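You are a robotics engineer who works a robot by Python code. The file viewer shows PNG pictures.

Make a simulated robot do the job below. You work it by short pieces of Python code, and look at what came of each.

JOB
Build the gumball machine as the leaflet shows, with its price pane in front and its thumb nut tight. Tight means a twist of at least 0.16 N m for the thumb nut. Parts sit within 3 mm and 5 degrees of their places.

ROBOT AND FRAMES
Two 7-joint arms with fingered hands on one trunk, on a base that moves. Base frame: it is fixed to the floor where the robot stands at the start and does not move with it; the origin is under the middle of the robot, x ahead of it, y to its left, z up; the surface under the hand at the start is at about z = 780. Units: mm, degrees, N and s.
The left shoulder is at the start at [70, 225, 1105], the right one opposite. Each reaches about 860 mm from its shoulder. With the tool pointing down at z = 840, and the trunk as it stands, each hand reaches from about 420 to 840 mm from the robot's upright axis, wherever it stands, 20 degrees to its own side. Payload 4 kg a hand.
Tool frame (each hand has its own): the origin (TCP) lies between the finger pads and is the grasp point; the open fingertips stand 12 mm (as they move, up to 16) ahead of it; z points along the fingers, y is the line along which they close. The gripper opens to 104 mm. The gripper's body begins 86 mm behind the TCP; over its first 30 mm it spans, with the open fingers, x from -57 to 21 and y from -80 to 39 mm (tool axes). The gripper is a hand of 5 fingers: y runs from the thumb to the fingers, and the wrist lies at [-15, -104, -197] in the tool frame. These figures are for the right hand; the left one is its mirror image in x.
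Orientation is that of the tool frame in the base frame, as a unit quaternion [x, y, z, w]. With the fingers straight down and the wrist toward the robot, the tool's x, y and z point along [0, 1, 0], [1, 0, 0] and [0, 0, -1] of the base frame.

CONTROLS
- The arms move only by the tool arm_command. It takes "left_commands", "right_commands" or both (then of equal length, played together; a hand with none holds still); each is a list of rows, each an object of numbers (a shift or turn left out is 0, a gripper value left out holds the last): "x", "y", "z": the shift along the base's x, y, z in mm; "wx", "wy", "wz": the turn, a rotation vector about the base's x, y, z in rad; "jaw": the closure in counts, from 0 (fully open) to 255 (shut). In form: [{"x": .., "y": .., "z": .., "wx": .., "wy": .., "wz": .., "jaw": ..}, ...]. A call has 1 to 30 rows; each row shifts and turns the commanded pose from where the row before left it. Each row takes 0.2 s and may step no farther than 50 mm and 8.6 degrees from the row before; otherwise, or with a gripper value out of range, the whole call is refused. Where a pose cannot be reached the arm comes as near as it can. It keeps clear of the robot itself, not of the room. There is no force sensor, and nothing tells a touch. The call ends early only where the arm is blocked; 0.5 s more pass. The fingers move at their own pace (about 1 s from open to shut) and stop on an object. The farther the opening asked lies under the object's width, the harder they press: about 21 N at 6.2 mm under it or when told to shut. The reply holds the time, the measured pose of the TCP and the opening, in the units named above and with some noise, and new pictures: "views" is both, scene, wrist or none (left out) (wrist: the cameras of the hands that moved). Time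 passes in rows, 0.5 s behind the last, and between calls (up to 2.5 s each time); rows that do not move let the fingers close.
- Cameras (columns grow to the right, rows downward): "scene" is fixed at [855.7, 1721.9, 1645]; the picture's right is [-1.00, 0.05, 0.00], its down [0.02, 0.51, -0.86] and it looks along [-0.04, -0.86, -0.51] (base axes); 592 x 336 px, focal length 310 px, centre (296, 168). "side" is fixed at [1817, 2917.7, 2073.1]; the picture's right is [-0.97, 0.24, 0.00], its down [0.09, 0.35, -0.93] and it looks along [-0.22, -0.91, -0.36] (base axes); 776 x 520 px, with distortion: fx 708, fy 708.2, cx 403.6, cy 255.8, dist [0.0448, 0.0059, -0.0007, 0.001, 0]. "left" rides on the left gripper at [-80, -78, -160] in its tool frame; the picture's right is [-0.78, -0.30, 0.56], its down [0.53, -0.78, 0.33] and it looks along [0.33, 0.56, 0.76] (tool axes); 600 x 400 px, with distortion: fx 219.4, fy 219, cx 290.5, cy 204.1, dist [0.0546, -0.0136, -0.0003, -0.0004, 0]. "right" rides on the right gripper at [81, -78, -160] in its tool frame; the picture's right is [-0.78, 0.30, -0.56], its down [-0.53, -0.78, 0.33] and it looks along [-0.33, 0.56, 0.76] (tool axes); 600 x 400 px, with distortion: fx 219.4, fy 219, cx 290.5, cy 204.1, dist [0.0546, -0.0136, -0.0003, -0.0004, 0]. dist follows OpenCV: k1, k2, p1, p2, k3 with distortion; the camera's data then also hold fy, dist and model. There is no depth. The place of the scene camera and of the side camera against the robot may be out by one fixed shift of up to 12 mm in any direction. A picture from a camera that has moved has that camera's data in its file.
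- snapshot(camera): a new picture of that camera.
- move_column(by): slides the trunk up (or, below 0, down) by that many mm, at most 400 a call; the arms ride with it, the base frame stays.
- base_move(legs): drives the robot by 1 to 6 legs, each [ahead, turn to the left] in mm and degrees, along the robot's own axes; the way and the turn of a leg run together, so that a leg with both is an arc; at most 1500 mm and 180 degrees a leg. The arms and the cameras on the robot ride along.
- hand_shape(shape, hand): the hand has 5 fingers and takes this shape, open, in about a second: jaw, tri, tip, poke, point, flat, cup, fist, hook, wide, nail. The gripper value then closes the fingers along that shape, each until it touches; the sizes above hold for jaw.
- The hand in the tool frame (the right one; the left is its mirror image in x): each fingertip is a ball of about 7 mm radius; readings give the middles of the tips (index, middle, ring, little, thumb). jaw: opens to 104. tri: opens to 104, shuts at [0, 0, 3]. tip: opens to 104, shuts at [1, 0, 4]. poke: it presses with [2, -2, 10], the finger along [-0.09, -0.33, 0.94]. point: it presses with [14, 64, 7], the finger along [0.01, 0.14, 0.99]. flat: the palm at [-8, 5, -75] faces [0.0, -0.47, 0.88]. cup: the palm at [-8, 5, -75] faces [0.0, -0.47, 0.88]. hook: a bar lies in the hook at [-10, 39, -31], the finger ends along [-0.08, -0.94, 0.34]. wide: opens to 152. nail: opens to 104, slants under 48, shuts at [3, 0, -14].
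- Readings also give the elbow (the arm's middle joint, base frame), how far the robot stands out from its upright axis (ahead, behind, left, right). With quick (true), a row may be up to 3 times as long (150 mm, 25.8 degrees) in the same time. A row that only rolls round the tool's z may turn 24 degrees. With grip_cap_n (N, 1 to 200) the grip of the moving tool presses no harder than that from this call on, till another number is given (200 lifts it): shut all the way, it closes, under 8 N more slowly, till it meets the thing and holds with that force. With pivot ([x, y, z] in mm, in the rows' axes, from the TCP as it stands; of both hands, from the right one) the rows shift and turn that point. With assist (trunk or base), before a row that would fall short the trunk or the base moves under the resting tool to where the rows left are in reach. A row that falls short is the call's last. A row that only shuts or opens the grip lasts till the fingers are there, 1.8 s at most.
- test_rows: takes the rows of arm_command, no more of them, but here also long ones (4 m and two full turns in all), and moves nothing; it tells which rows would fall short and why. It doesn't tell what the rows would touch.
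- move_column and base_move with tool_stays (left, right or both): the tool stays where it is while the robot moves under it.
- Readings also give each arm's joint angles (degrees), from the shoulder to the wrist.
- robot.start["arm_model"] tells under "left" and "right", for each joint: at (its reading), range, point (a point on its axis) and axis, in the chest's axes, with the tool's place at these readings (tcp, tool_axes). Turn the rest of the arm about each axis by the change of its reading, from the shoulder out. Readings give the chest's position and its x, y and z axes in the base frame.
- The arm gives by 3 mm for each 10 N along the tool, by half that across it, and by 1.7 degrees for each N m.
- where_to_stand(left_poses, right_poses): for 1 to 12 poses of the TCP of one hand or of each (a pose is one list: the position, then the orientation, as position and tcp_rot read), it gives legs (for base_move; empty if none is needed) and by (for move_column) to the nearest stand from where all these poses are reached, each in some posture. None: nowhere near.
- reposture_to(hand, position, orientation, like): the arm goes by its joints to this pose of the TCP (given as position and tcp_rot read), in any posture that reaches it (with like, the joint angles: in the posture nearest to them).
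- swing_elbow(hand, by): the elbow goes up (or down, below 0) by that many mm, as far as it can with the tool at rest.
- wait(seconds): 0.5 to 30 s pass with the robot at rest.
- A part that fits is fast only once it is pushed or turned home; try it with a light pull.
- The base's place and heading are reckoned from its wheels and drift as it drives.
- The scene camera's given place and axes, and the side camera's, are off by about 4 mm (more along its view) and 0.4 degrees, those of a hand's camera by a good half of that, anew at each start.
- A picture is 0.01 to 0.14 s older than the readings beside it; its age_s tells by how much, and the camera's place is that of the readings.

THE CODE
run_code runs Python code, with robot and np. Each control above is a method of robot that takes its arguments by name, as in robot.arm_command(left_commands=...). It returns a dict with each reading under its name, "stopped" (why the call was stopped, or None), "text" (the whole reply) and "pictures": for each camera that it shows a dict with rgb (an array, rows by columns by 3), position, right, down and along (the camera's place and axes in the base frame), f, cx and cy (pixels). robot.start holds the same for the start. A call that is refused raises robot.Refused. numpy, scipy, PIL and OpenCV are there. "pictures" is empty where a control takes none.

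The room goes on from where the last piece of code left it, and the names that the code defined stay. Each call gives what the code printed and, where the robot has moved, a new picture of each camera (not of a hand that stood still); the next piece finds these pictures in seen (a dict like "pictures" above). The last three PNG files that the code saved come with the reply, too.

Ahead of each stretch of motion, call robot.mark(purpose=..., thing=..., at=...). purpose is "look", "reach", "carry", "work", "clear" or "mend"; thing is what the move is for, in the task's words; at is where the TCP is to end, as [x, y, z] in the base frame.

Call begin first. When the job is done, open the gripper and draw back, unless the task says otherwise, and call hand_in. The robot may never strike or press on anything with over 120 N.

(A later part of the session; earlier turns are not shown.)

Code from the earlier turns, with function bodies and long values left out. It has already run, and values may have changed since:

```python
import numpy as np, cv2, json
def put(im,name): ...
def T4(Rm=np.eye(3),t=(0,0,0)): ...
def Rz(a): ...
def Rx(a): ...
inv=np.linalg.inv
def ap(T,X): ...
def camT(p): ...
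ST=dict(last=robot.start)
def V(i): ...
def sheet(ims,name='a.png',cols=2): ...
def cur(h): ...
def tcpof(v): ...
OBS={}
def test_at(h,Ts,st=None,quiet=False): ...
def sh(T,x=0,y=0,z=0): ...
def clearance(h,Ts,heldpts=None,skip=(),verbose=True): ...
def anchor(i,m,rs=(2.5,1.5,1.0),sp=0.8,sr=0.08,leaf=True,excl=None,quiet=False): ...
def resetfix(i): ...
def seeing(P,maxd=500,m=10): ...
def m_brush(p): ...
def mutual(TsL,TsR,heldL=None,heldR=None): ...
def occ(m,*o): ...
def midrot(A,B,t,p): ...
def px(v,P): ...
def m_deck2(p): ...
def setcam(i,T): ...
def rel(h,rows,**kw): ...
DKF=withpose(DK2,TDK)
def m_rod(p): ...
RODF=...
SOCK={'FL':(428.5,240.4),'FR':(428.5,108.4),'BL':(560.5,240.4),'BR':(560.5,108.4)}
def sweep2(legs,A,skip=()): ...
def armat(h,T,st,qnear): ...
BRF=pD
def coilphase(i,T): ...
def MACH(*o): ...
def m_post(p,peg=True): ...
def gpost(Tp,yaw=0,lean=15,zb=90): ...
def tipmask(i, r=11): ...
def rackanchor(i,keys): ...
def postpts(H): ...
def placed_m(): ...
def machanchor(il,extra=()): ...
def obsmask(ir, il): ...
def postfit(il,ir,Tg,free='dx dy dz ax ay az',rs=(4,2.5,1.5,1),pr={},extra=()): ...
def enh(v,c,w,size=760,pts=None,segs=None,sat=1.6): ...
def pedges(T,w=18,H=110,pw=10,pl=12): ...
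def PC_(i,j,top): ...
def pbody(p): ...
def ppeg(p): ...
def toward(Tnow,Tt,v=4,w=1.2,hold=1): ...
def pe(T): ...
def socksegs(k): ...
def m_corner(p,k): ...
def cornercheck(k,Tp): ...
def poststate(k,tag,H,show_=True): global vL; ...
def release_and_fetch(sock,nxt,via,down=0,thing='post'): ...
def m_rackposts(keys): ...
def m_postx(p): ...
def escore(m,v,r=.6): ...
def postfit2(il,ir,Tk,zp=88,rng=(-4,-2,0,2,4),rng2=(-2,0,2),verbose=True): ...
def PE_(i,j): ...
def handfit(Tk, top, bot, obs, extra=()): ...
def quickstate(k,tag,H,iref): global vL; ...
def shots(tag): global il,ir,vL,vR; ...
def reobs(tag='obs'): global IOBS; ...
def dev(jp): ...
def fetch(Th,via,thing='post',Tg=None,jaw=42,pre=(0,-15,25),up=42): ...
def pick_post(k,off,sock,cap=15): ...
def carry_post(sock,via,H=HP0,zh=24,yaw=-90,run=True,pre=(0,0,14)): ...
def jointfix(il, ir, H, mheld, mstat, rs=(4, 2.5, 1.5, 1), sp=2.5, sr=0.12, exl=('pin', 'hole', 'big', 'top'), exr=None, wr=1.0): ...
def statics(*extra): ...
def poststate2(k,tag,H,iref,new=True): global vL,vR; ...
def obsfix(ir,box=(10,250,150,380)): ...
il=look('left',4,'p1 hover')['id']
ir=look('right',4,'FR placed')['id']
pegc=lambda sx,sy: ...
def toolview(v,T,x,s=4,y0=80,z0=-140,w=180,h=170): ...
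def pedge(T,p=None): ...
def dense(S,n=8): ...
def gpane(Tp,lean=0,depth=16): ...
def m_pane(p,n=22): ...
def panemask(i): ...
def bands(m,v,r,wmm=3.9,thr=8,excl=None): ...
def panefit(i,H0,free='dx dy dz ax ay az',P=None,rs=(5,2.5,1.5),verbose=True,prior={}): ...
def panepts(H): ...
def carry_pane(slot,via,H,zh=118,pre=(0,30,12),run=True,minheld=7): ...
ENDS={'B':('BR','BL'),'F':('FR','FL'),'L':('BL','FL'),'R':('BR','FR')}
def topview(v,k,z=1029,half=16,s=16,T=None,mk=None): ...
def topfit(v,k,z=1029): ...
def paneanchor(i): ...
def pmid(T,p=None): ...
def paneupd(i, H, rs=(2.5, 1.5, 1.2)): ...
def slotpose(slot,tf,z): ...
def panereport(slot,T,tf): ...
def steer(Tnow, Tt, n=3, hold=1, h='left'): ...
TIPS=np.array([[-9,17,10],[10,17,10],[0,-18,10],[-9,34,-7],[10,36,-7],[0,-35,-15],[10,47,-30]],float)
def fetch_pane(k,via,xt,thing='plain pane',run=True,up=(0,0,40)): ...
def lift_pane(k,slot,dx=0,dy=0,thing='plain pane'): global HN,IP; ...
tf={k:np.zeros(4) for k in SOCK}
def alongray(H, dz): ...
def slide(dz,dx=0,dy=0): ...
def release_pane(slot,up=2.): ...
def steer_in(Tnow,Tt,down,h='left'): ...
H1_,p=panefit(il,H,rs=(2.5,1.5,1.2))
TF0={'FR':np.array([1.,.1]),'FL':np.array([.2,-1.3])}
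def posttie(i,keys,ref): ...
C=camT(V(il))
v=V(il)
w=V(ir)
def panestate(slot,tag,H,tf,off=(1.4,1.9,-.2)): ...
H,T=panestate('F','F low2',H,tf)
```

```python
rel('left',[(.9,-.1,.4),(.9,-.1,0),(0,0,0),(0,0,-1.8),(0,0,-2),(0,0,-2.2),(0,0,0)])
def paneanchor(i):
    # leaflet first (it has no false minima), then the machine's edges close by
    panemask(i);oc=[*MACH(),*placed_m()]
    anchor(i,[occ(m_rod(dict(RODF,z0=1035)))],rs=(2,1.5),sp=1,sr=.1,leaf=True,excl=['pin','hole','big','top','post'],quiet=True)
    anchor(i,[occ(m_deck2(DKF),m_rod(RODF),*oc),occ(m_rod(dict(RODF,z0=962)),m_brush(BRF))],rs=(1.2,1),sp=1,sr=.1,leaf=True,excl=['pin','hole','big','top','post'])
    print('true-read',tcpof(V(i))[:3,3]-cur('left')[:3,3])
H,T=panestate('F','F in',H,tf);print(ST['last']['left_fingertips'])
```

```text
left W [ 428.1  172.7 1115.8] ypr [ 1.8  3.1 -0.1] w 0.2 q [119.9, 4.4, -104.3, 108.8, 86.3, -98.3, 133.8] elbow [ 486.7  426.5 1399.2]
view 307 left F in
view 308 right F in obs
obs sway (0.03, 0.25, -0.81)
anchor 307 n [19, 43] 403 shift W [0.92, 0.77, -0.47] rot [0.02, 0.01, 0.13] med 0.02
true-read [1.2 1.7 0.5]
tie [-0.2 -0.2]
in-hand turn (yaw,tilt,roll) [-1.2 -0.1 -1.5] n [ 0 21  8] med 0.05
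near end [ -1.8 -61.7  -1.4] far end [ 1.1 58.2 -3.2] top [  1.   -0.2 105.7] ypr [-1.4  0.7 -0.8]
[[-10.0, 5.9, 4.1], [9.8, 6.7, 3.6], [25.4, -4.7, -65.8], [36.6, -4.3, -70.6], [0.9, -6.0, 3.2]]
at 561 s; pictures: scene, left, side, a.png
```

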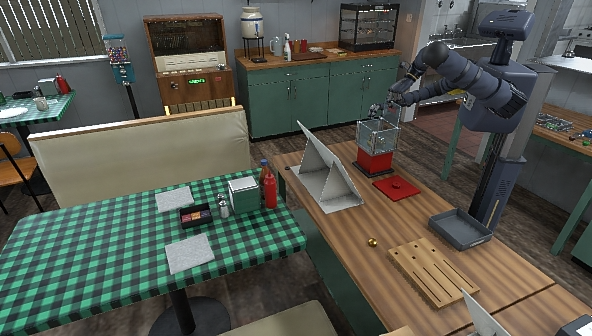

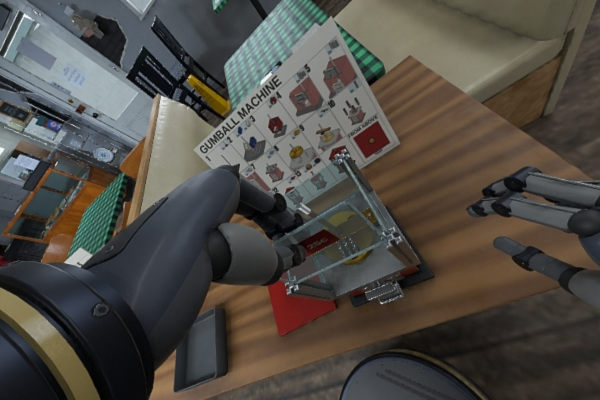

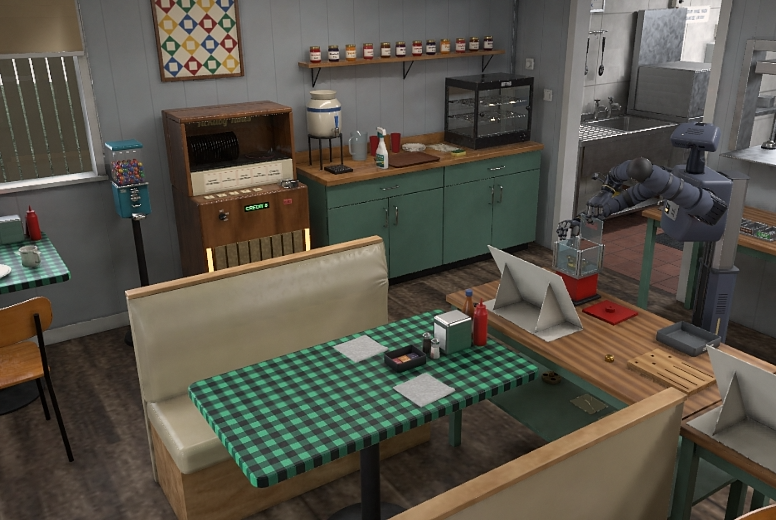

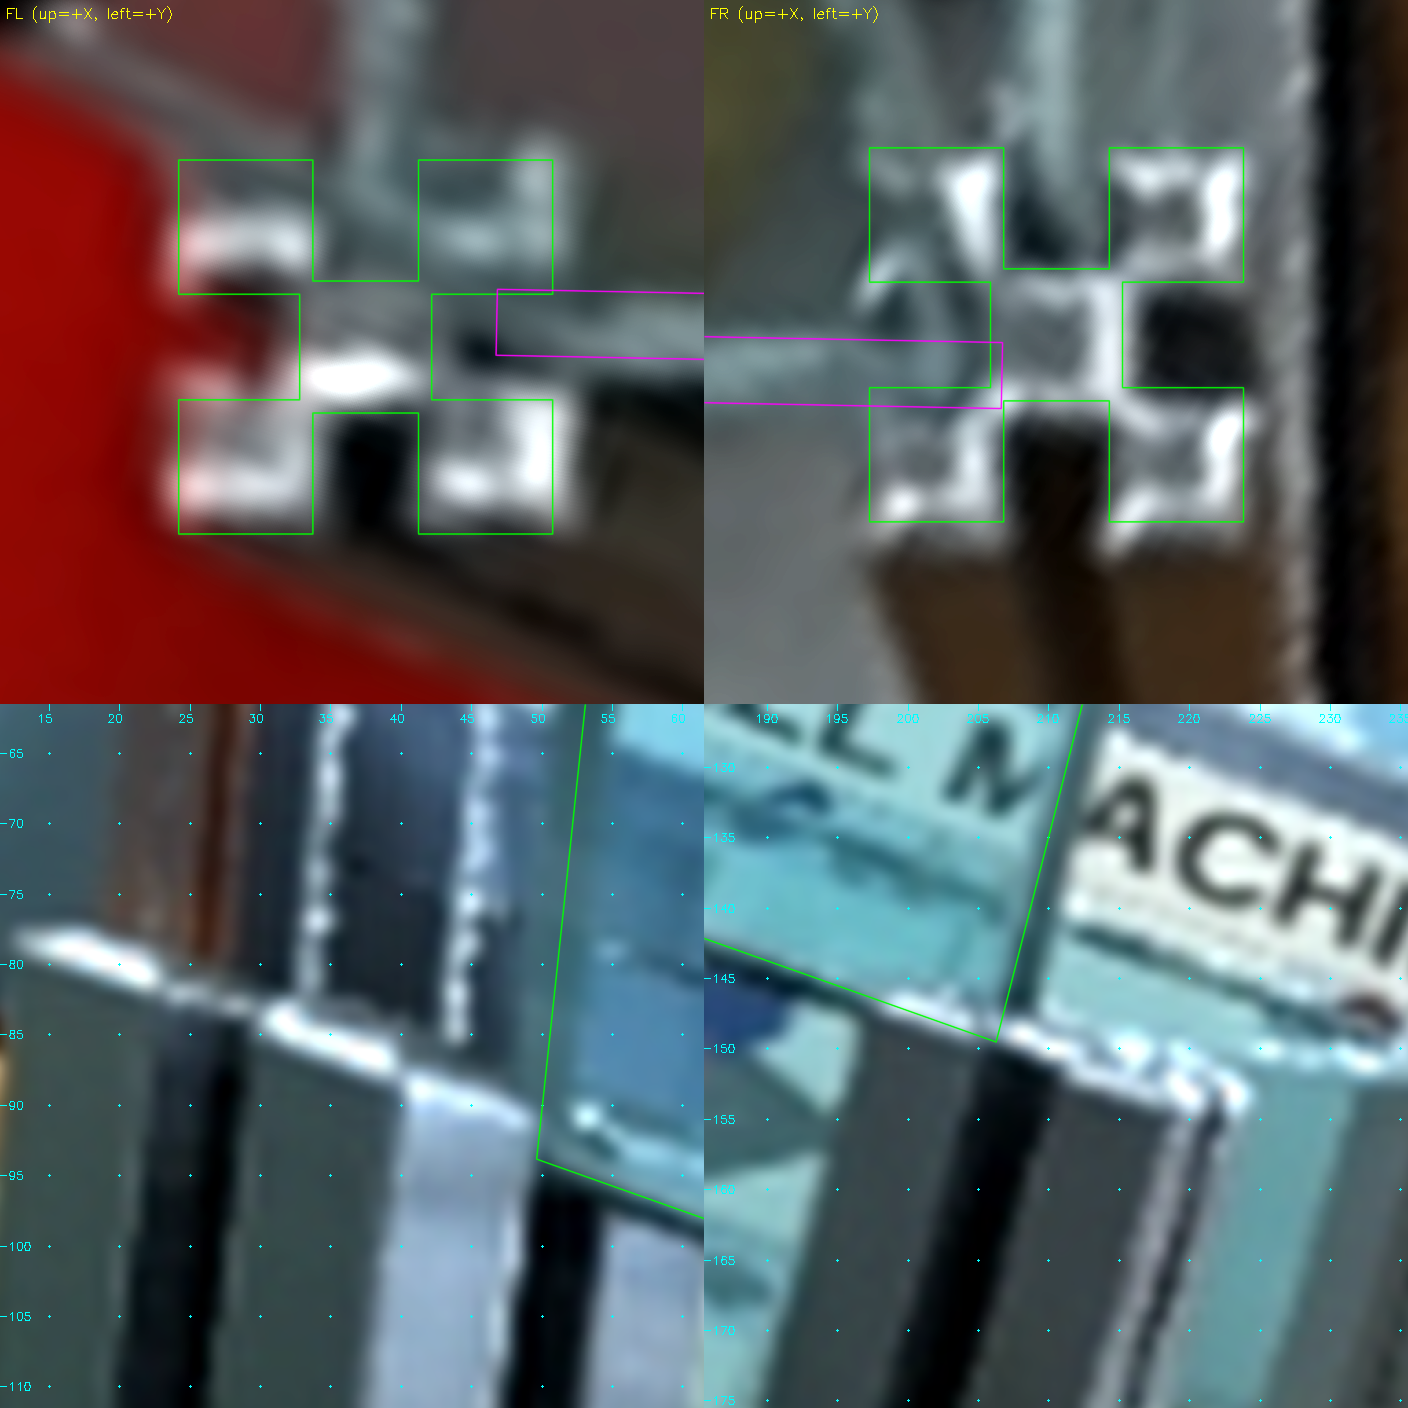

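```python
Pf=T@T4(t=(0,60,0))
Tt=T4(t=(-.5,.7,.3))@Pf@T4(Rz(.75)@Rx(-1.0))@inv(Pf)@T
panereport('F',Tt,tf)
steer(T,Tt,2)
H,T=panestate('F','F in2',H,tf);print(ST['last']['left_fingertips'])
```

```text
near end [ -0.7 -61.    0.9] far end [ 0.6 58.9 -2.9] top [  1.3   2.4 107. ] ypr [-0.6  0.7 -1.8]
left W [ 428.4  174.7 1116.5] ypr [ 2.7  3.5 -0.8] w 0.2 q [120.1, 4.7, -104.3, 109.5, 86.3, -98.6, 135.2] elbow [ 483.3  428.3 1400.3]
view 309 left F in2
view 310 right F in2 obs
obs sway (0.03, 0.38, -0.75)
anchor 309 n [19, 49] 402 shift W [1.35, 0.89, -0.69] rot [0.02, 0.01, 0.17] med 0.02
true-read [ 0.9  2.3 -0.2]
tie [0.2 0.2]
in-hand turn (yaw,tilt,roll) [-0.   0.2 -0. ] n [ 0 22  8] med 0.04
near end [ -0.3 -59.8  -0.7] far end [ 1.  60.1 -3.7] top [  1.4   2.9 105.8] ypr [-0.6  0.6 -1.5]
[[-10.0, 5.9, 4.1], [9.8, 6.7, 3.6], [25.4, -4.7, -65.8], [36.6, -4.3, -70.6], [0.9, -6.0, 3.2]]
at 562 s; pictures: scene, side, a.png
```

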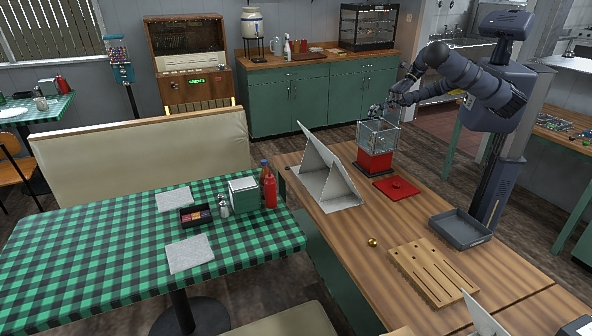

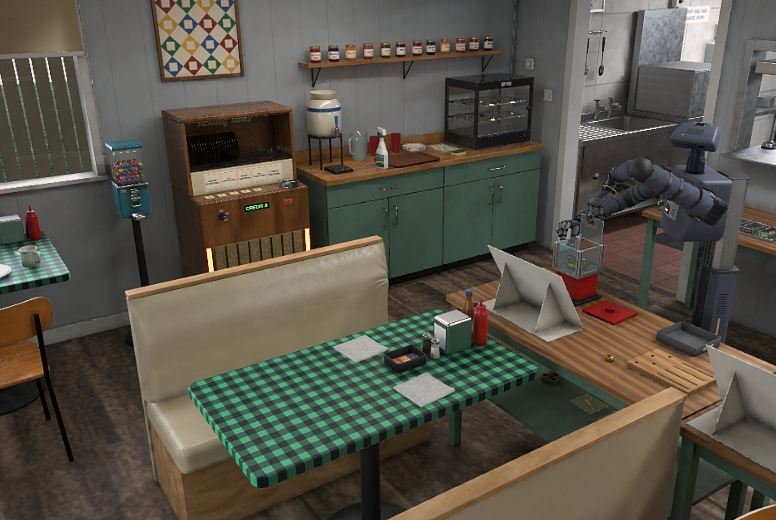

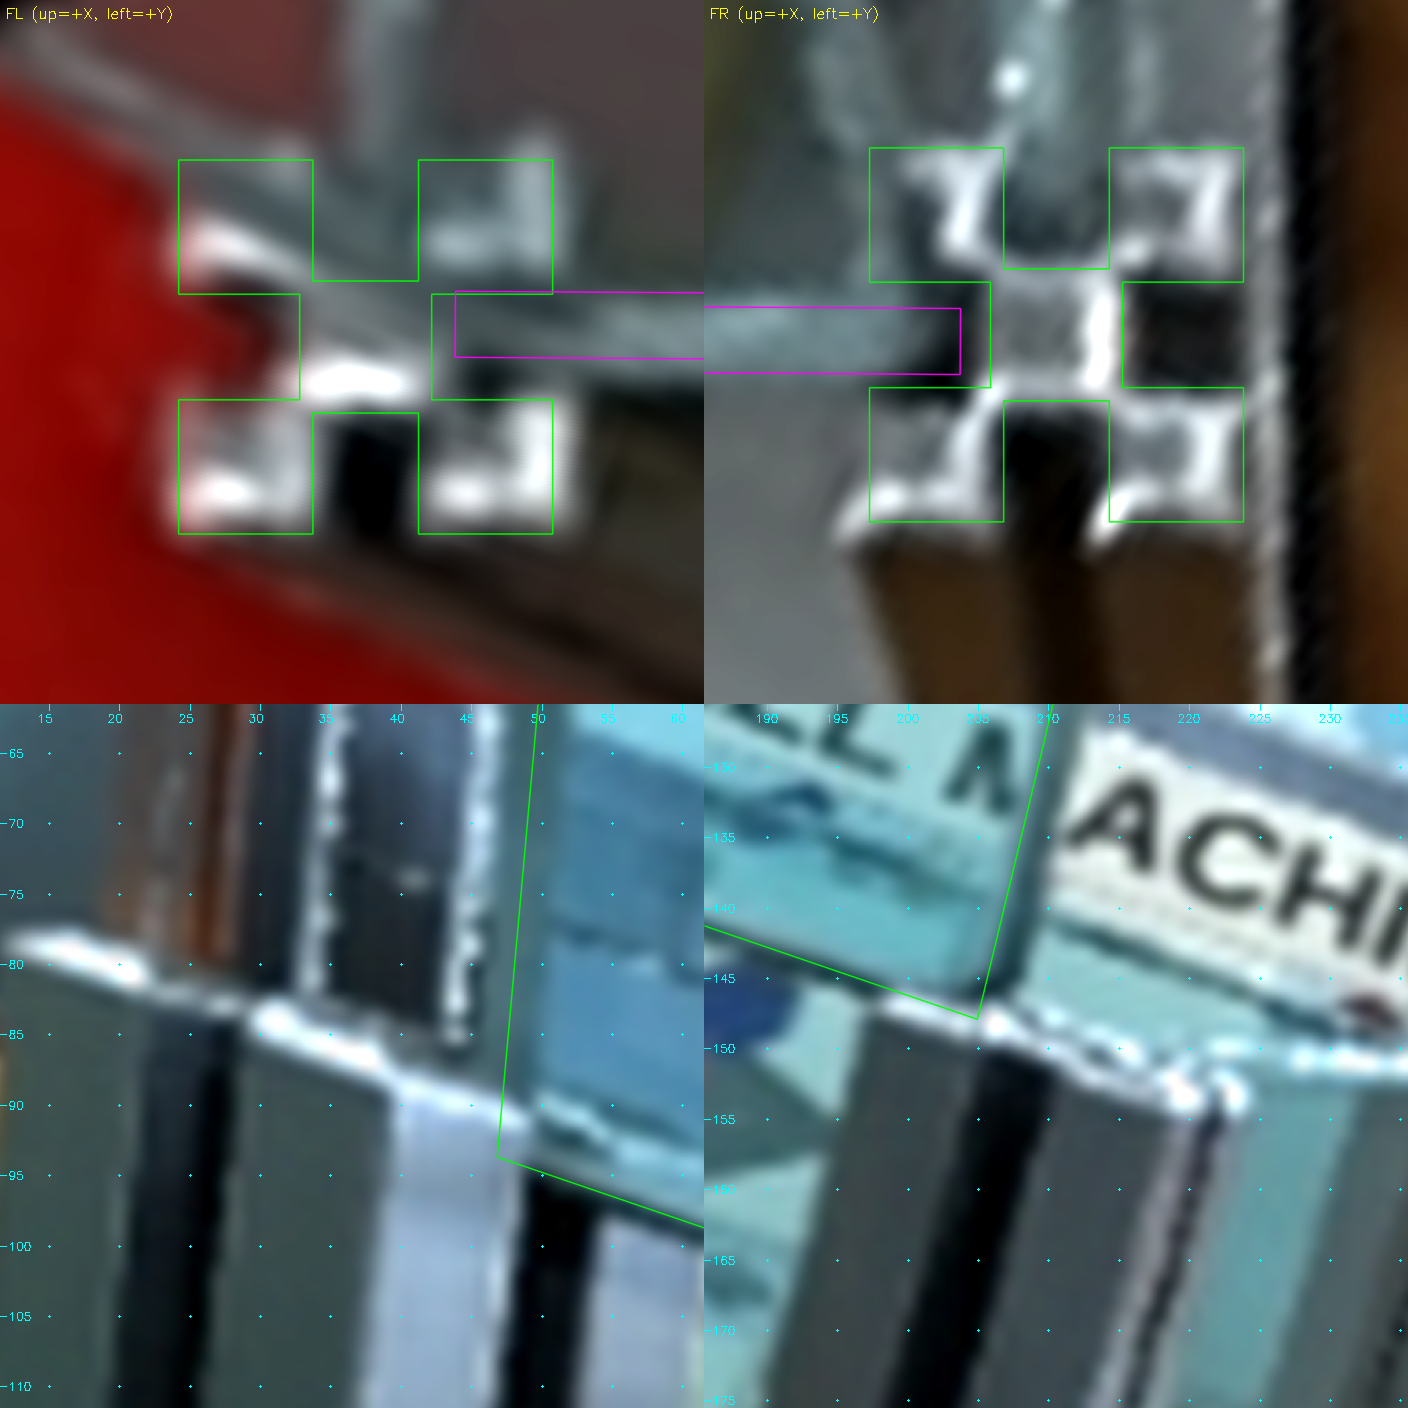

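```python
Tt=slotpose('F',tf,1029-9)@T4(Rz(-.15),(.1,0,0))
steer(T,Tt,4)
H,T=panestate('F','F in3',H,tf);print(ST['last']['left_fingertips'])
c=clearance('left',[sh(cur('left'),z=-z) for z in(40,70,100)],TIPS);print(ap(inv(sh(tcpof(V(il)),z=-100)),[495.5,174.8,1075.6]))
print(mutual([sh(cur('left'),z=-100)],[cur('right')],TIPS),test_at('left',[sh(cur('left'),z=-z) for z in(30,60,101)]))
```

```text
left W [ 426.9  172.6 1109.2] ypr [3.1 3.9 0.3] w 0.2 q [119.4, 3.2, -105.0, 108.2, 86.3, -99.1, 135.3] elbow [ 483.5  422.8 1398.7]
view 311 left F in3
view 312 right F in3 obs
obs sway (0.03, 0.19, -0.81)
anchor 311 n [20, 44] 419 shift W [1.25, 1.03, -0.7] rot [0.04, 0.02, 0.13] med 0.02
true-read [1.7 1.4 0.4]
tie [0.2 0. ]
in-hand turn (yaw,tilt,roll) [0.6 0.3 1.1] n [ 0 21  6] med 0.06
near end [  0.3 -59.6  -9.6] far end [-0.6 60.3 -8.2] top [ 0.7 -1.  99.1] ypr [0.4 0.4 0.7]
[[-8.9, 6.1, 4.4], [10.0, 7.3, 3.8], [25.4, -4.7, -65.8], [36.6, -4.3, -70.6], [0.9, -6.0, 3.2]]
hand [60, 46, 22]
held [29, 20, 20]
[ -2.4  71.  -61.3]
left every row is in reach
[115] True
at 563 s; pictures: scene, left, side, a.png
```

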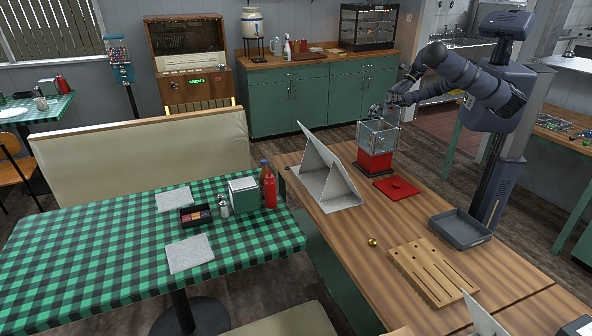

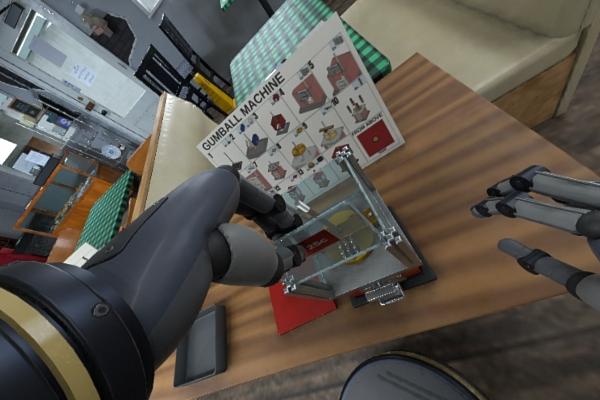

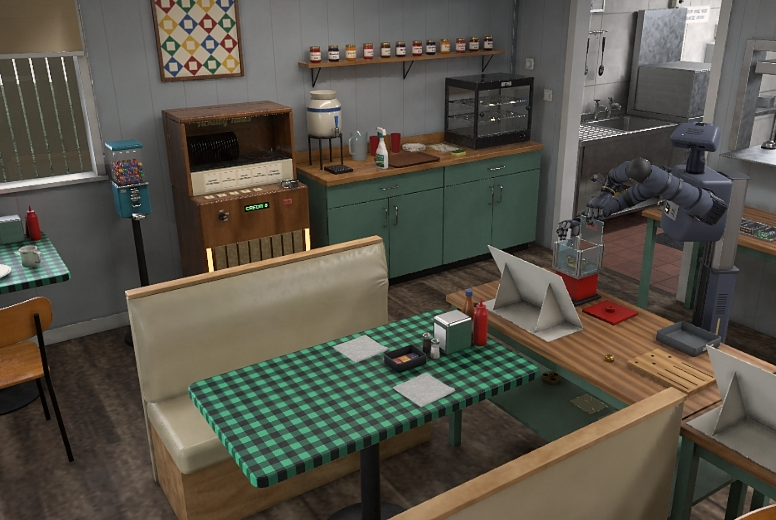

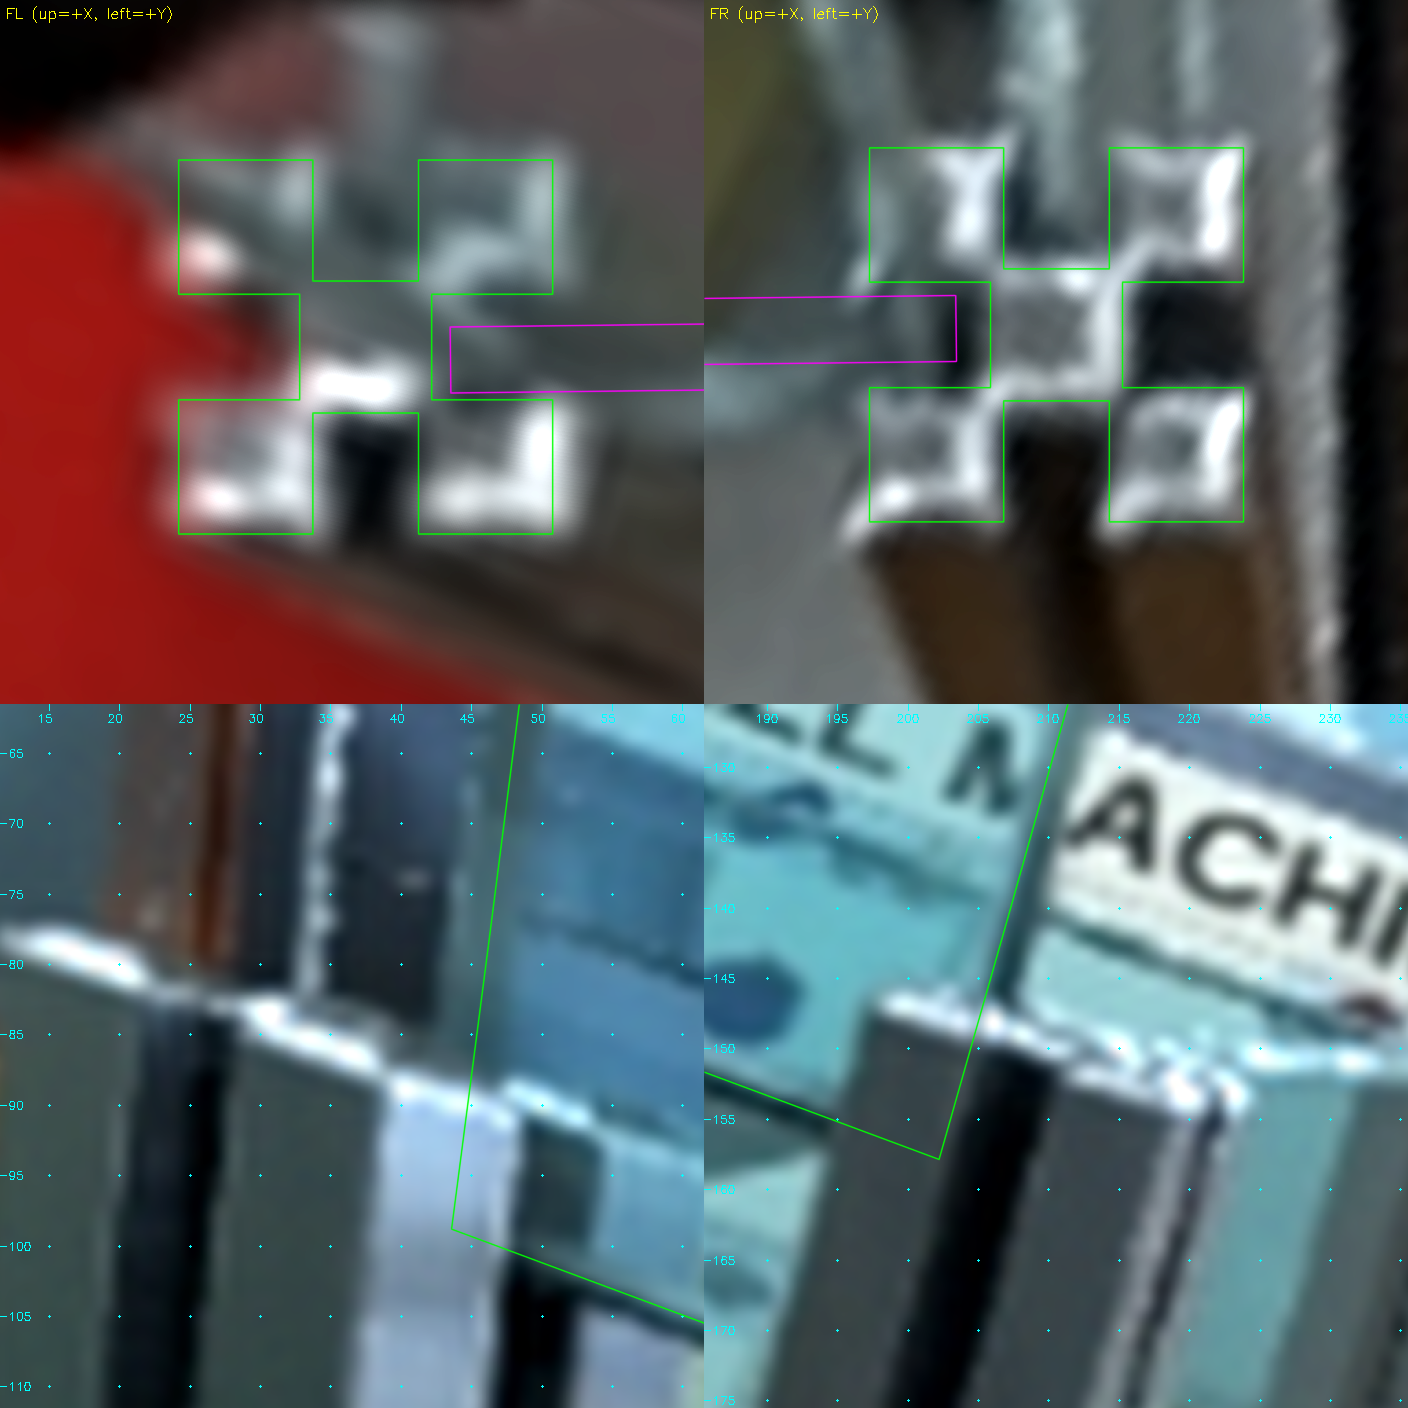

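```python
slide(93,dx=-.5,dy=.3)
shots('F down');C=camT(V(il));C[:3,3]+=(1.4,1.7,0);setcam(il,C);paneanchor(il);T=tcpof(V(il))@H;panereport('F',T,tf)
sheet([enh(V(il),(340,240),130,segs=pmid(T),sat=1.2),enh(V(ir),(130,170),260,segs=pmid(slotpose('F',tf,921)),sat=1.2)])
```

```text
left W [ 427.   173.1 1016. ] ypr [3.  3.9 0.2] w 0.2 q [110.7, -0.5, -113.4, 109.1, 77.7, -94.2, 143.3] elbow [ 489.3  392.4 1345.1]
[] [[-8.9, 6.1, 4.4], [8.8, 7.8, 4.4], [25.4, -4.7, -65.8], [36.6, -4.3, -70.6], [0.9, -6.0, 3.2]]
view 313 left F down
view 314 right F down obs
obs sway (0.03, 0.19, -0.81)
anchor 313 n [27, 28] 377 shift W [0.59, 0.52, -0.15] rot [0.0, -0.02, 0.13] med 0.02
true-read [0.7 1.2 0.7]
near end [  -0.8  -59.4 -102.5] far end [  -1.7   60.6 -101.1] top [-0.4 -0.7  6.2] ypr [0.4 0.4 0.7]
at 565 s; pictures: scene, left, side, a.png
```

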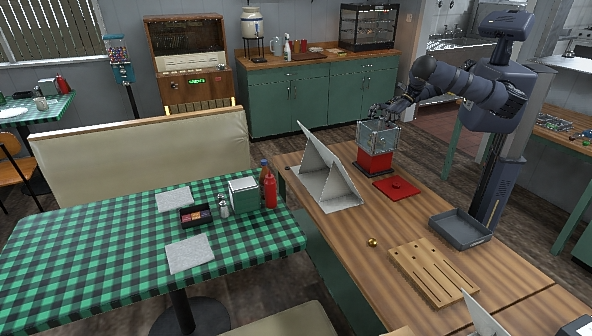

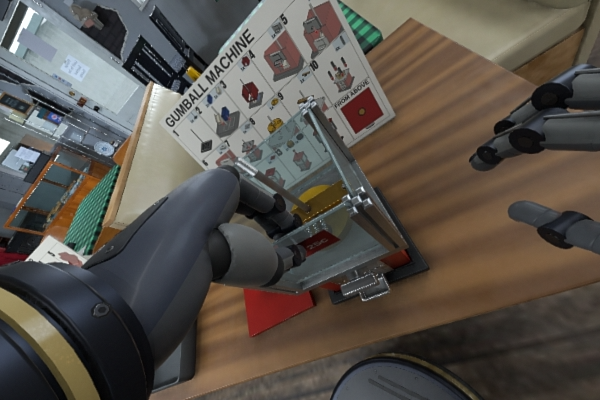

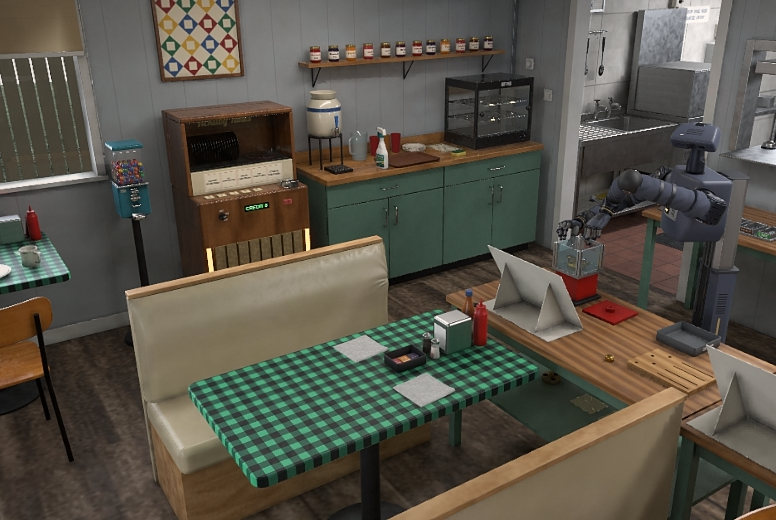

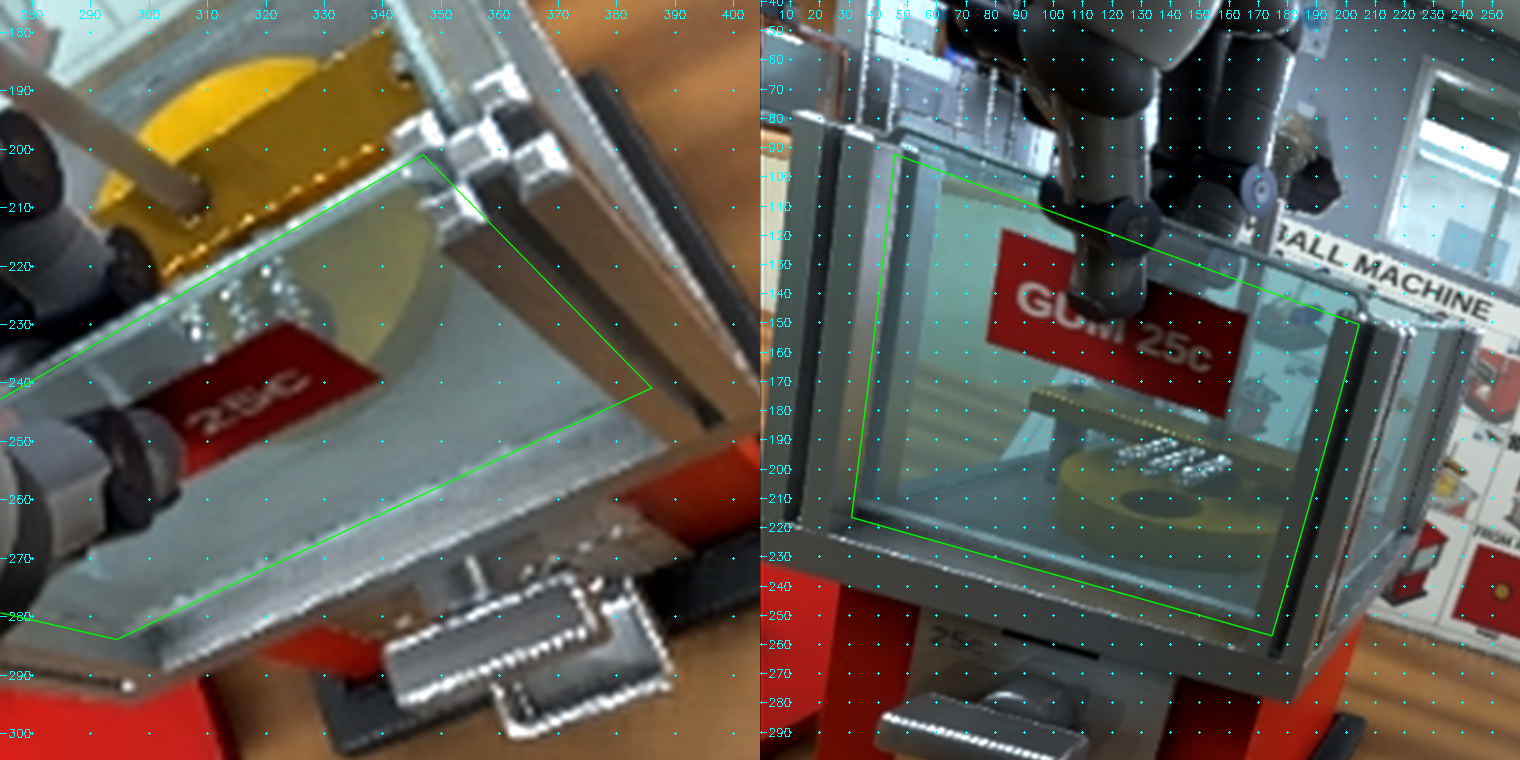

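```python
z0=cur('left')[2,3]
rel('left',[(.3,0,-3),(.2,0,-2.3),(0,0,-1.8),(0,0,0)])
shots('F seat');print(ST['last']['left_fingertips'],cur('left')[2,3]-z0)
put(enh(V(ir),(130,170),260,segs=pmid(slotpose('F',tf,921)),sat=1.2),'a.png')
print(seeing([502,366,800],520))
ims=[]
for i in(288,290,261,266):
    v=V(i);ims.append(enh(v,np.clip(px(v,[502,366,795]),[60,60],[540,345]),110,sat=1))
sheet(ims,'b.png')
```

```text
left W [ 428.6  172.3 1010.3] ypr [3.1 3.9 0.3] w 0.2 q [109.9, -0.8, -114.0, 108.7, 77.0, -93.9, 143.5] elbow [ 491.7  389.5 1342.3]
view 315 left F seat
view 316 right F seat obs
obs sway (0.03, 0.38, -0.75)
[[-8.9, 6.1, 4.4], [8.8, 7.8, 4.4], [25.4, -4.7, -65.8], [36.6, -4.3, -70.6], [0.9, -6.0, 3.2]] -5.752409716351963
[(0, 492), (2, 405), (4, 339), (7, 338), (19, 367), (21, 354), (24, 353), (26, 379), (55, 362), (56, 305), (57, 351), (58, 305), (59, 280), (60, 305), (61, 474), (63, 474), (65, 474), (67, 474), (69, 473), (71, 435), (78, 344), (80, 327), (82, 321), (84, 316), (86, 318), (89, 348), (99, 257), (101, 211), (102, 258), (104, 258), (118, 510), (119, 476), (121, 472), (123, 410), (125, 409), (126, 307), (128, 282), (129, 282), (130, 281), (131, 280), (133, 280), (134, 288), (135, 311), (146, 489), (161, 503), (163, 504), (166, 504), (167, 274), (168, 504), (169, 269), (170, 504), (171, 262), (172, 504), (180, 445), (182, 447), (184, 395), (186, 386), (188, 376), (190, 375), (191, 507), (218, 407), (220, 394), (222, 394), (224, 399), (226, 399), (229, 405), (231, 396), (233, 387), (268, 460), (270, 455), (288, 492), (290, 482), (292, 472)]
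at 566 s; pictures: scene, left, side, a.png, b.png
```

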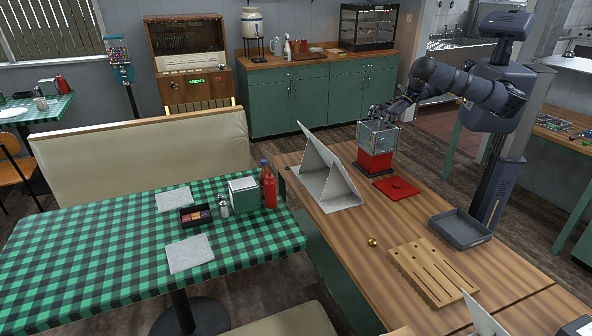

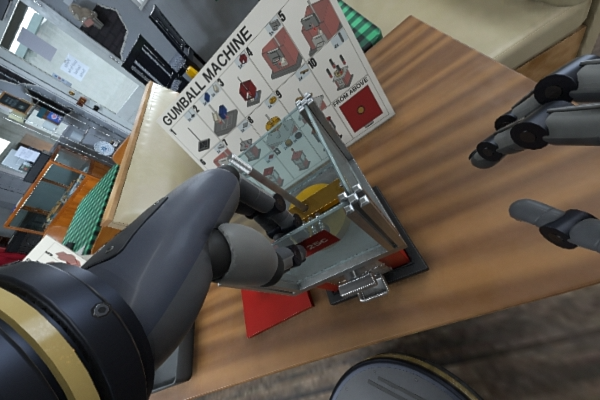

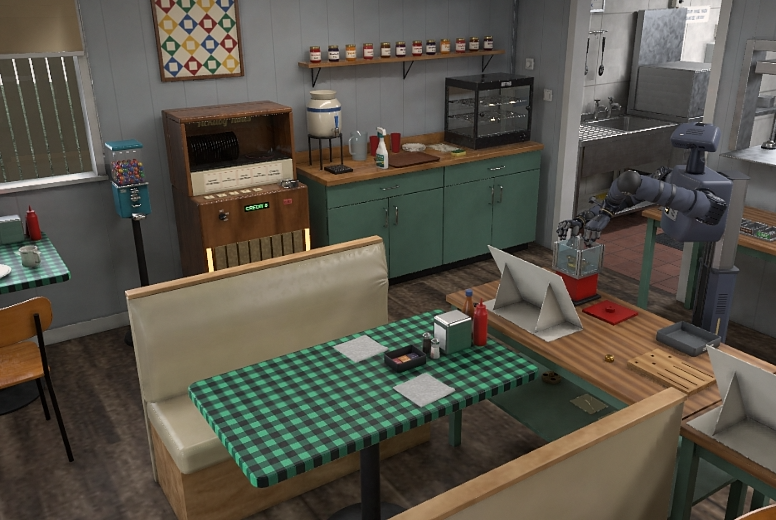

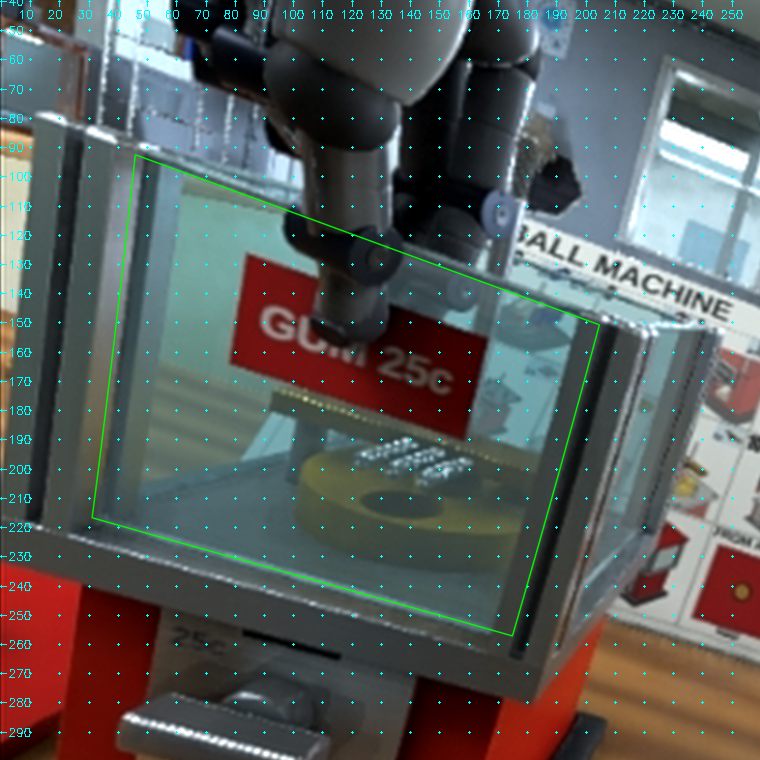

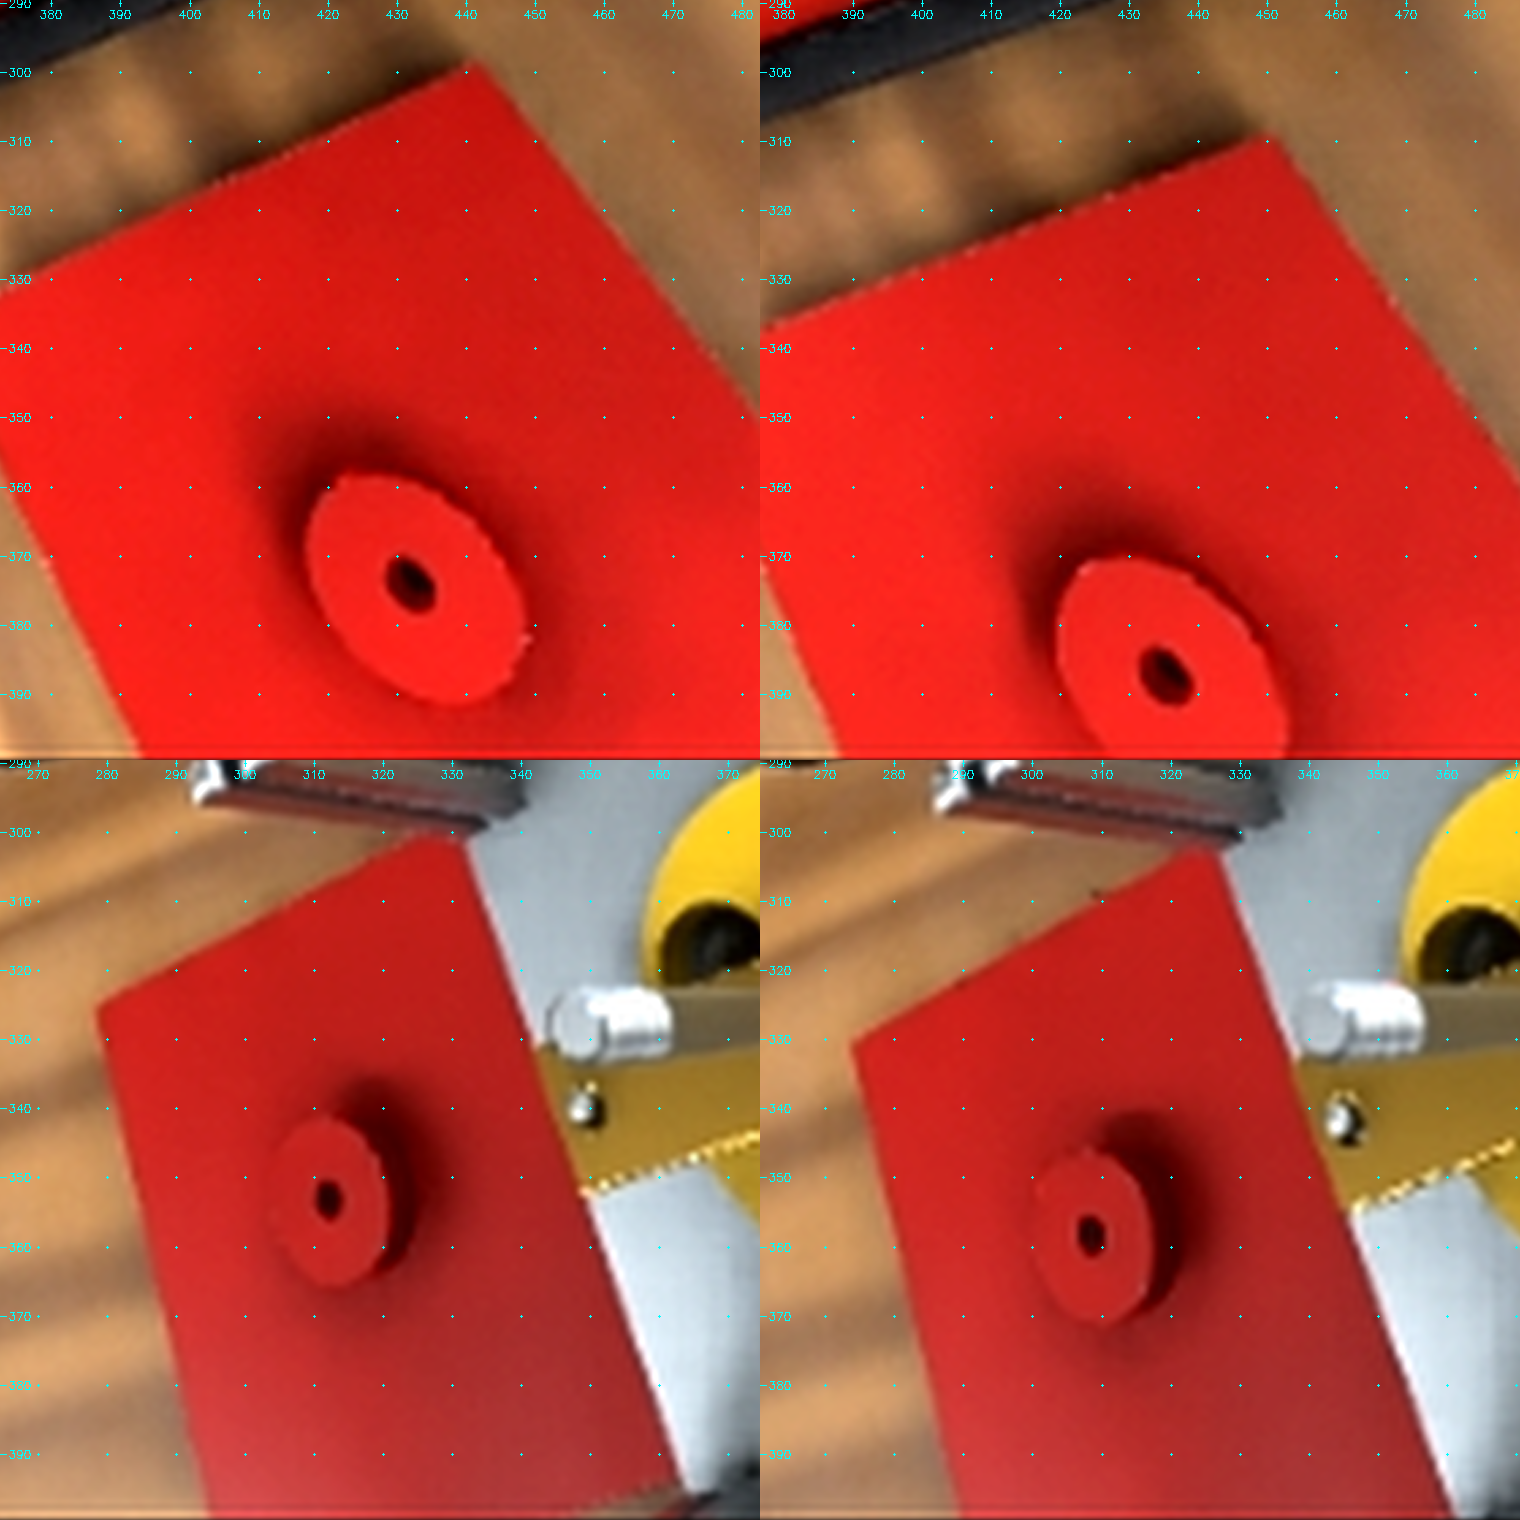

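```python
ims=[]
for i,w in((101,260),(59,200),(169,220),(134,200)):
    v=V(i);ims.append(enh(v,np.clip(px(v,[502,366,795]),[w/2,w/2],[600-w/2,400-w/2]),w,sat=1))
sheet(ims,'a.png')
ims=[]
for i,w in((101,70),(59,70),(169,70),(134,70)):
    v=V(i);ims.append(enh(v,px(v,[502,366,800]),w,sat=1));print(i,v['position'])
sheet(ims,'b.png')
print(OBS['lid'],OBS['boss'])
```

```text
101 [549.8 428.6 996.3]
59 [334.2 260.9 998.8]
169 [ 645.   473.2 1001.8]
134 [381.2 540.8 995.6]
(array([[   1.,    0.,    0., -502.],
       [   0.,    1.,    0., -366.],
       [   0.,    0.,    1., -787.],
       [   0.,    0.,    0.,    1.]]), array([82., 82.,  7.])) (array([[   1.,    0.,    0., -502.],
       [   0.,    1.,    0., -366.],
       [   0.,    0.,    1., -798.],
       [   0.,    0.,    0.,    1.]]), array([22., 22., 14.]))
at 566 s; pictures: a.png, b.png
```

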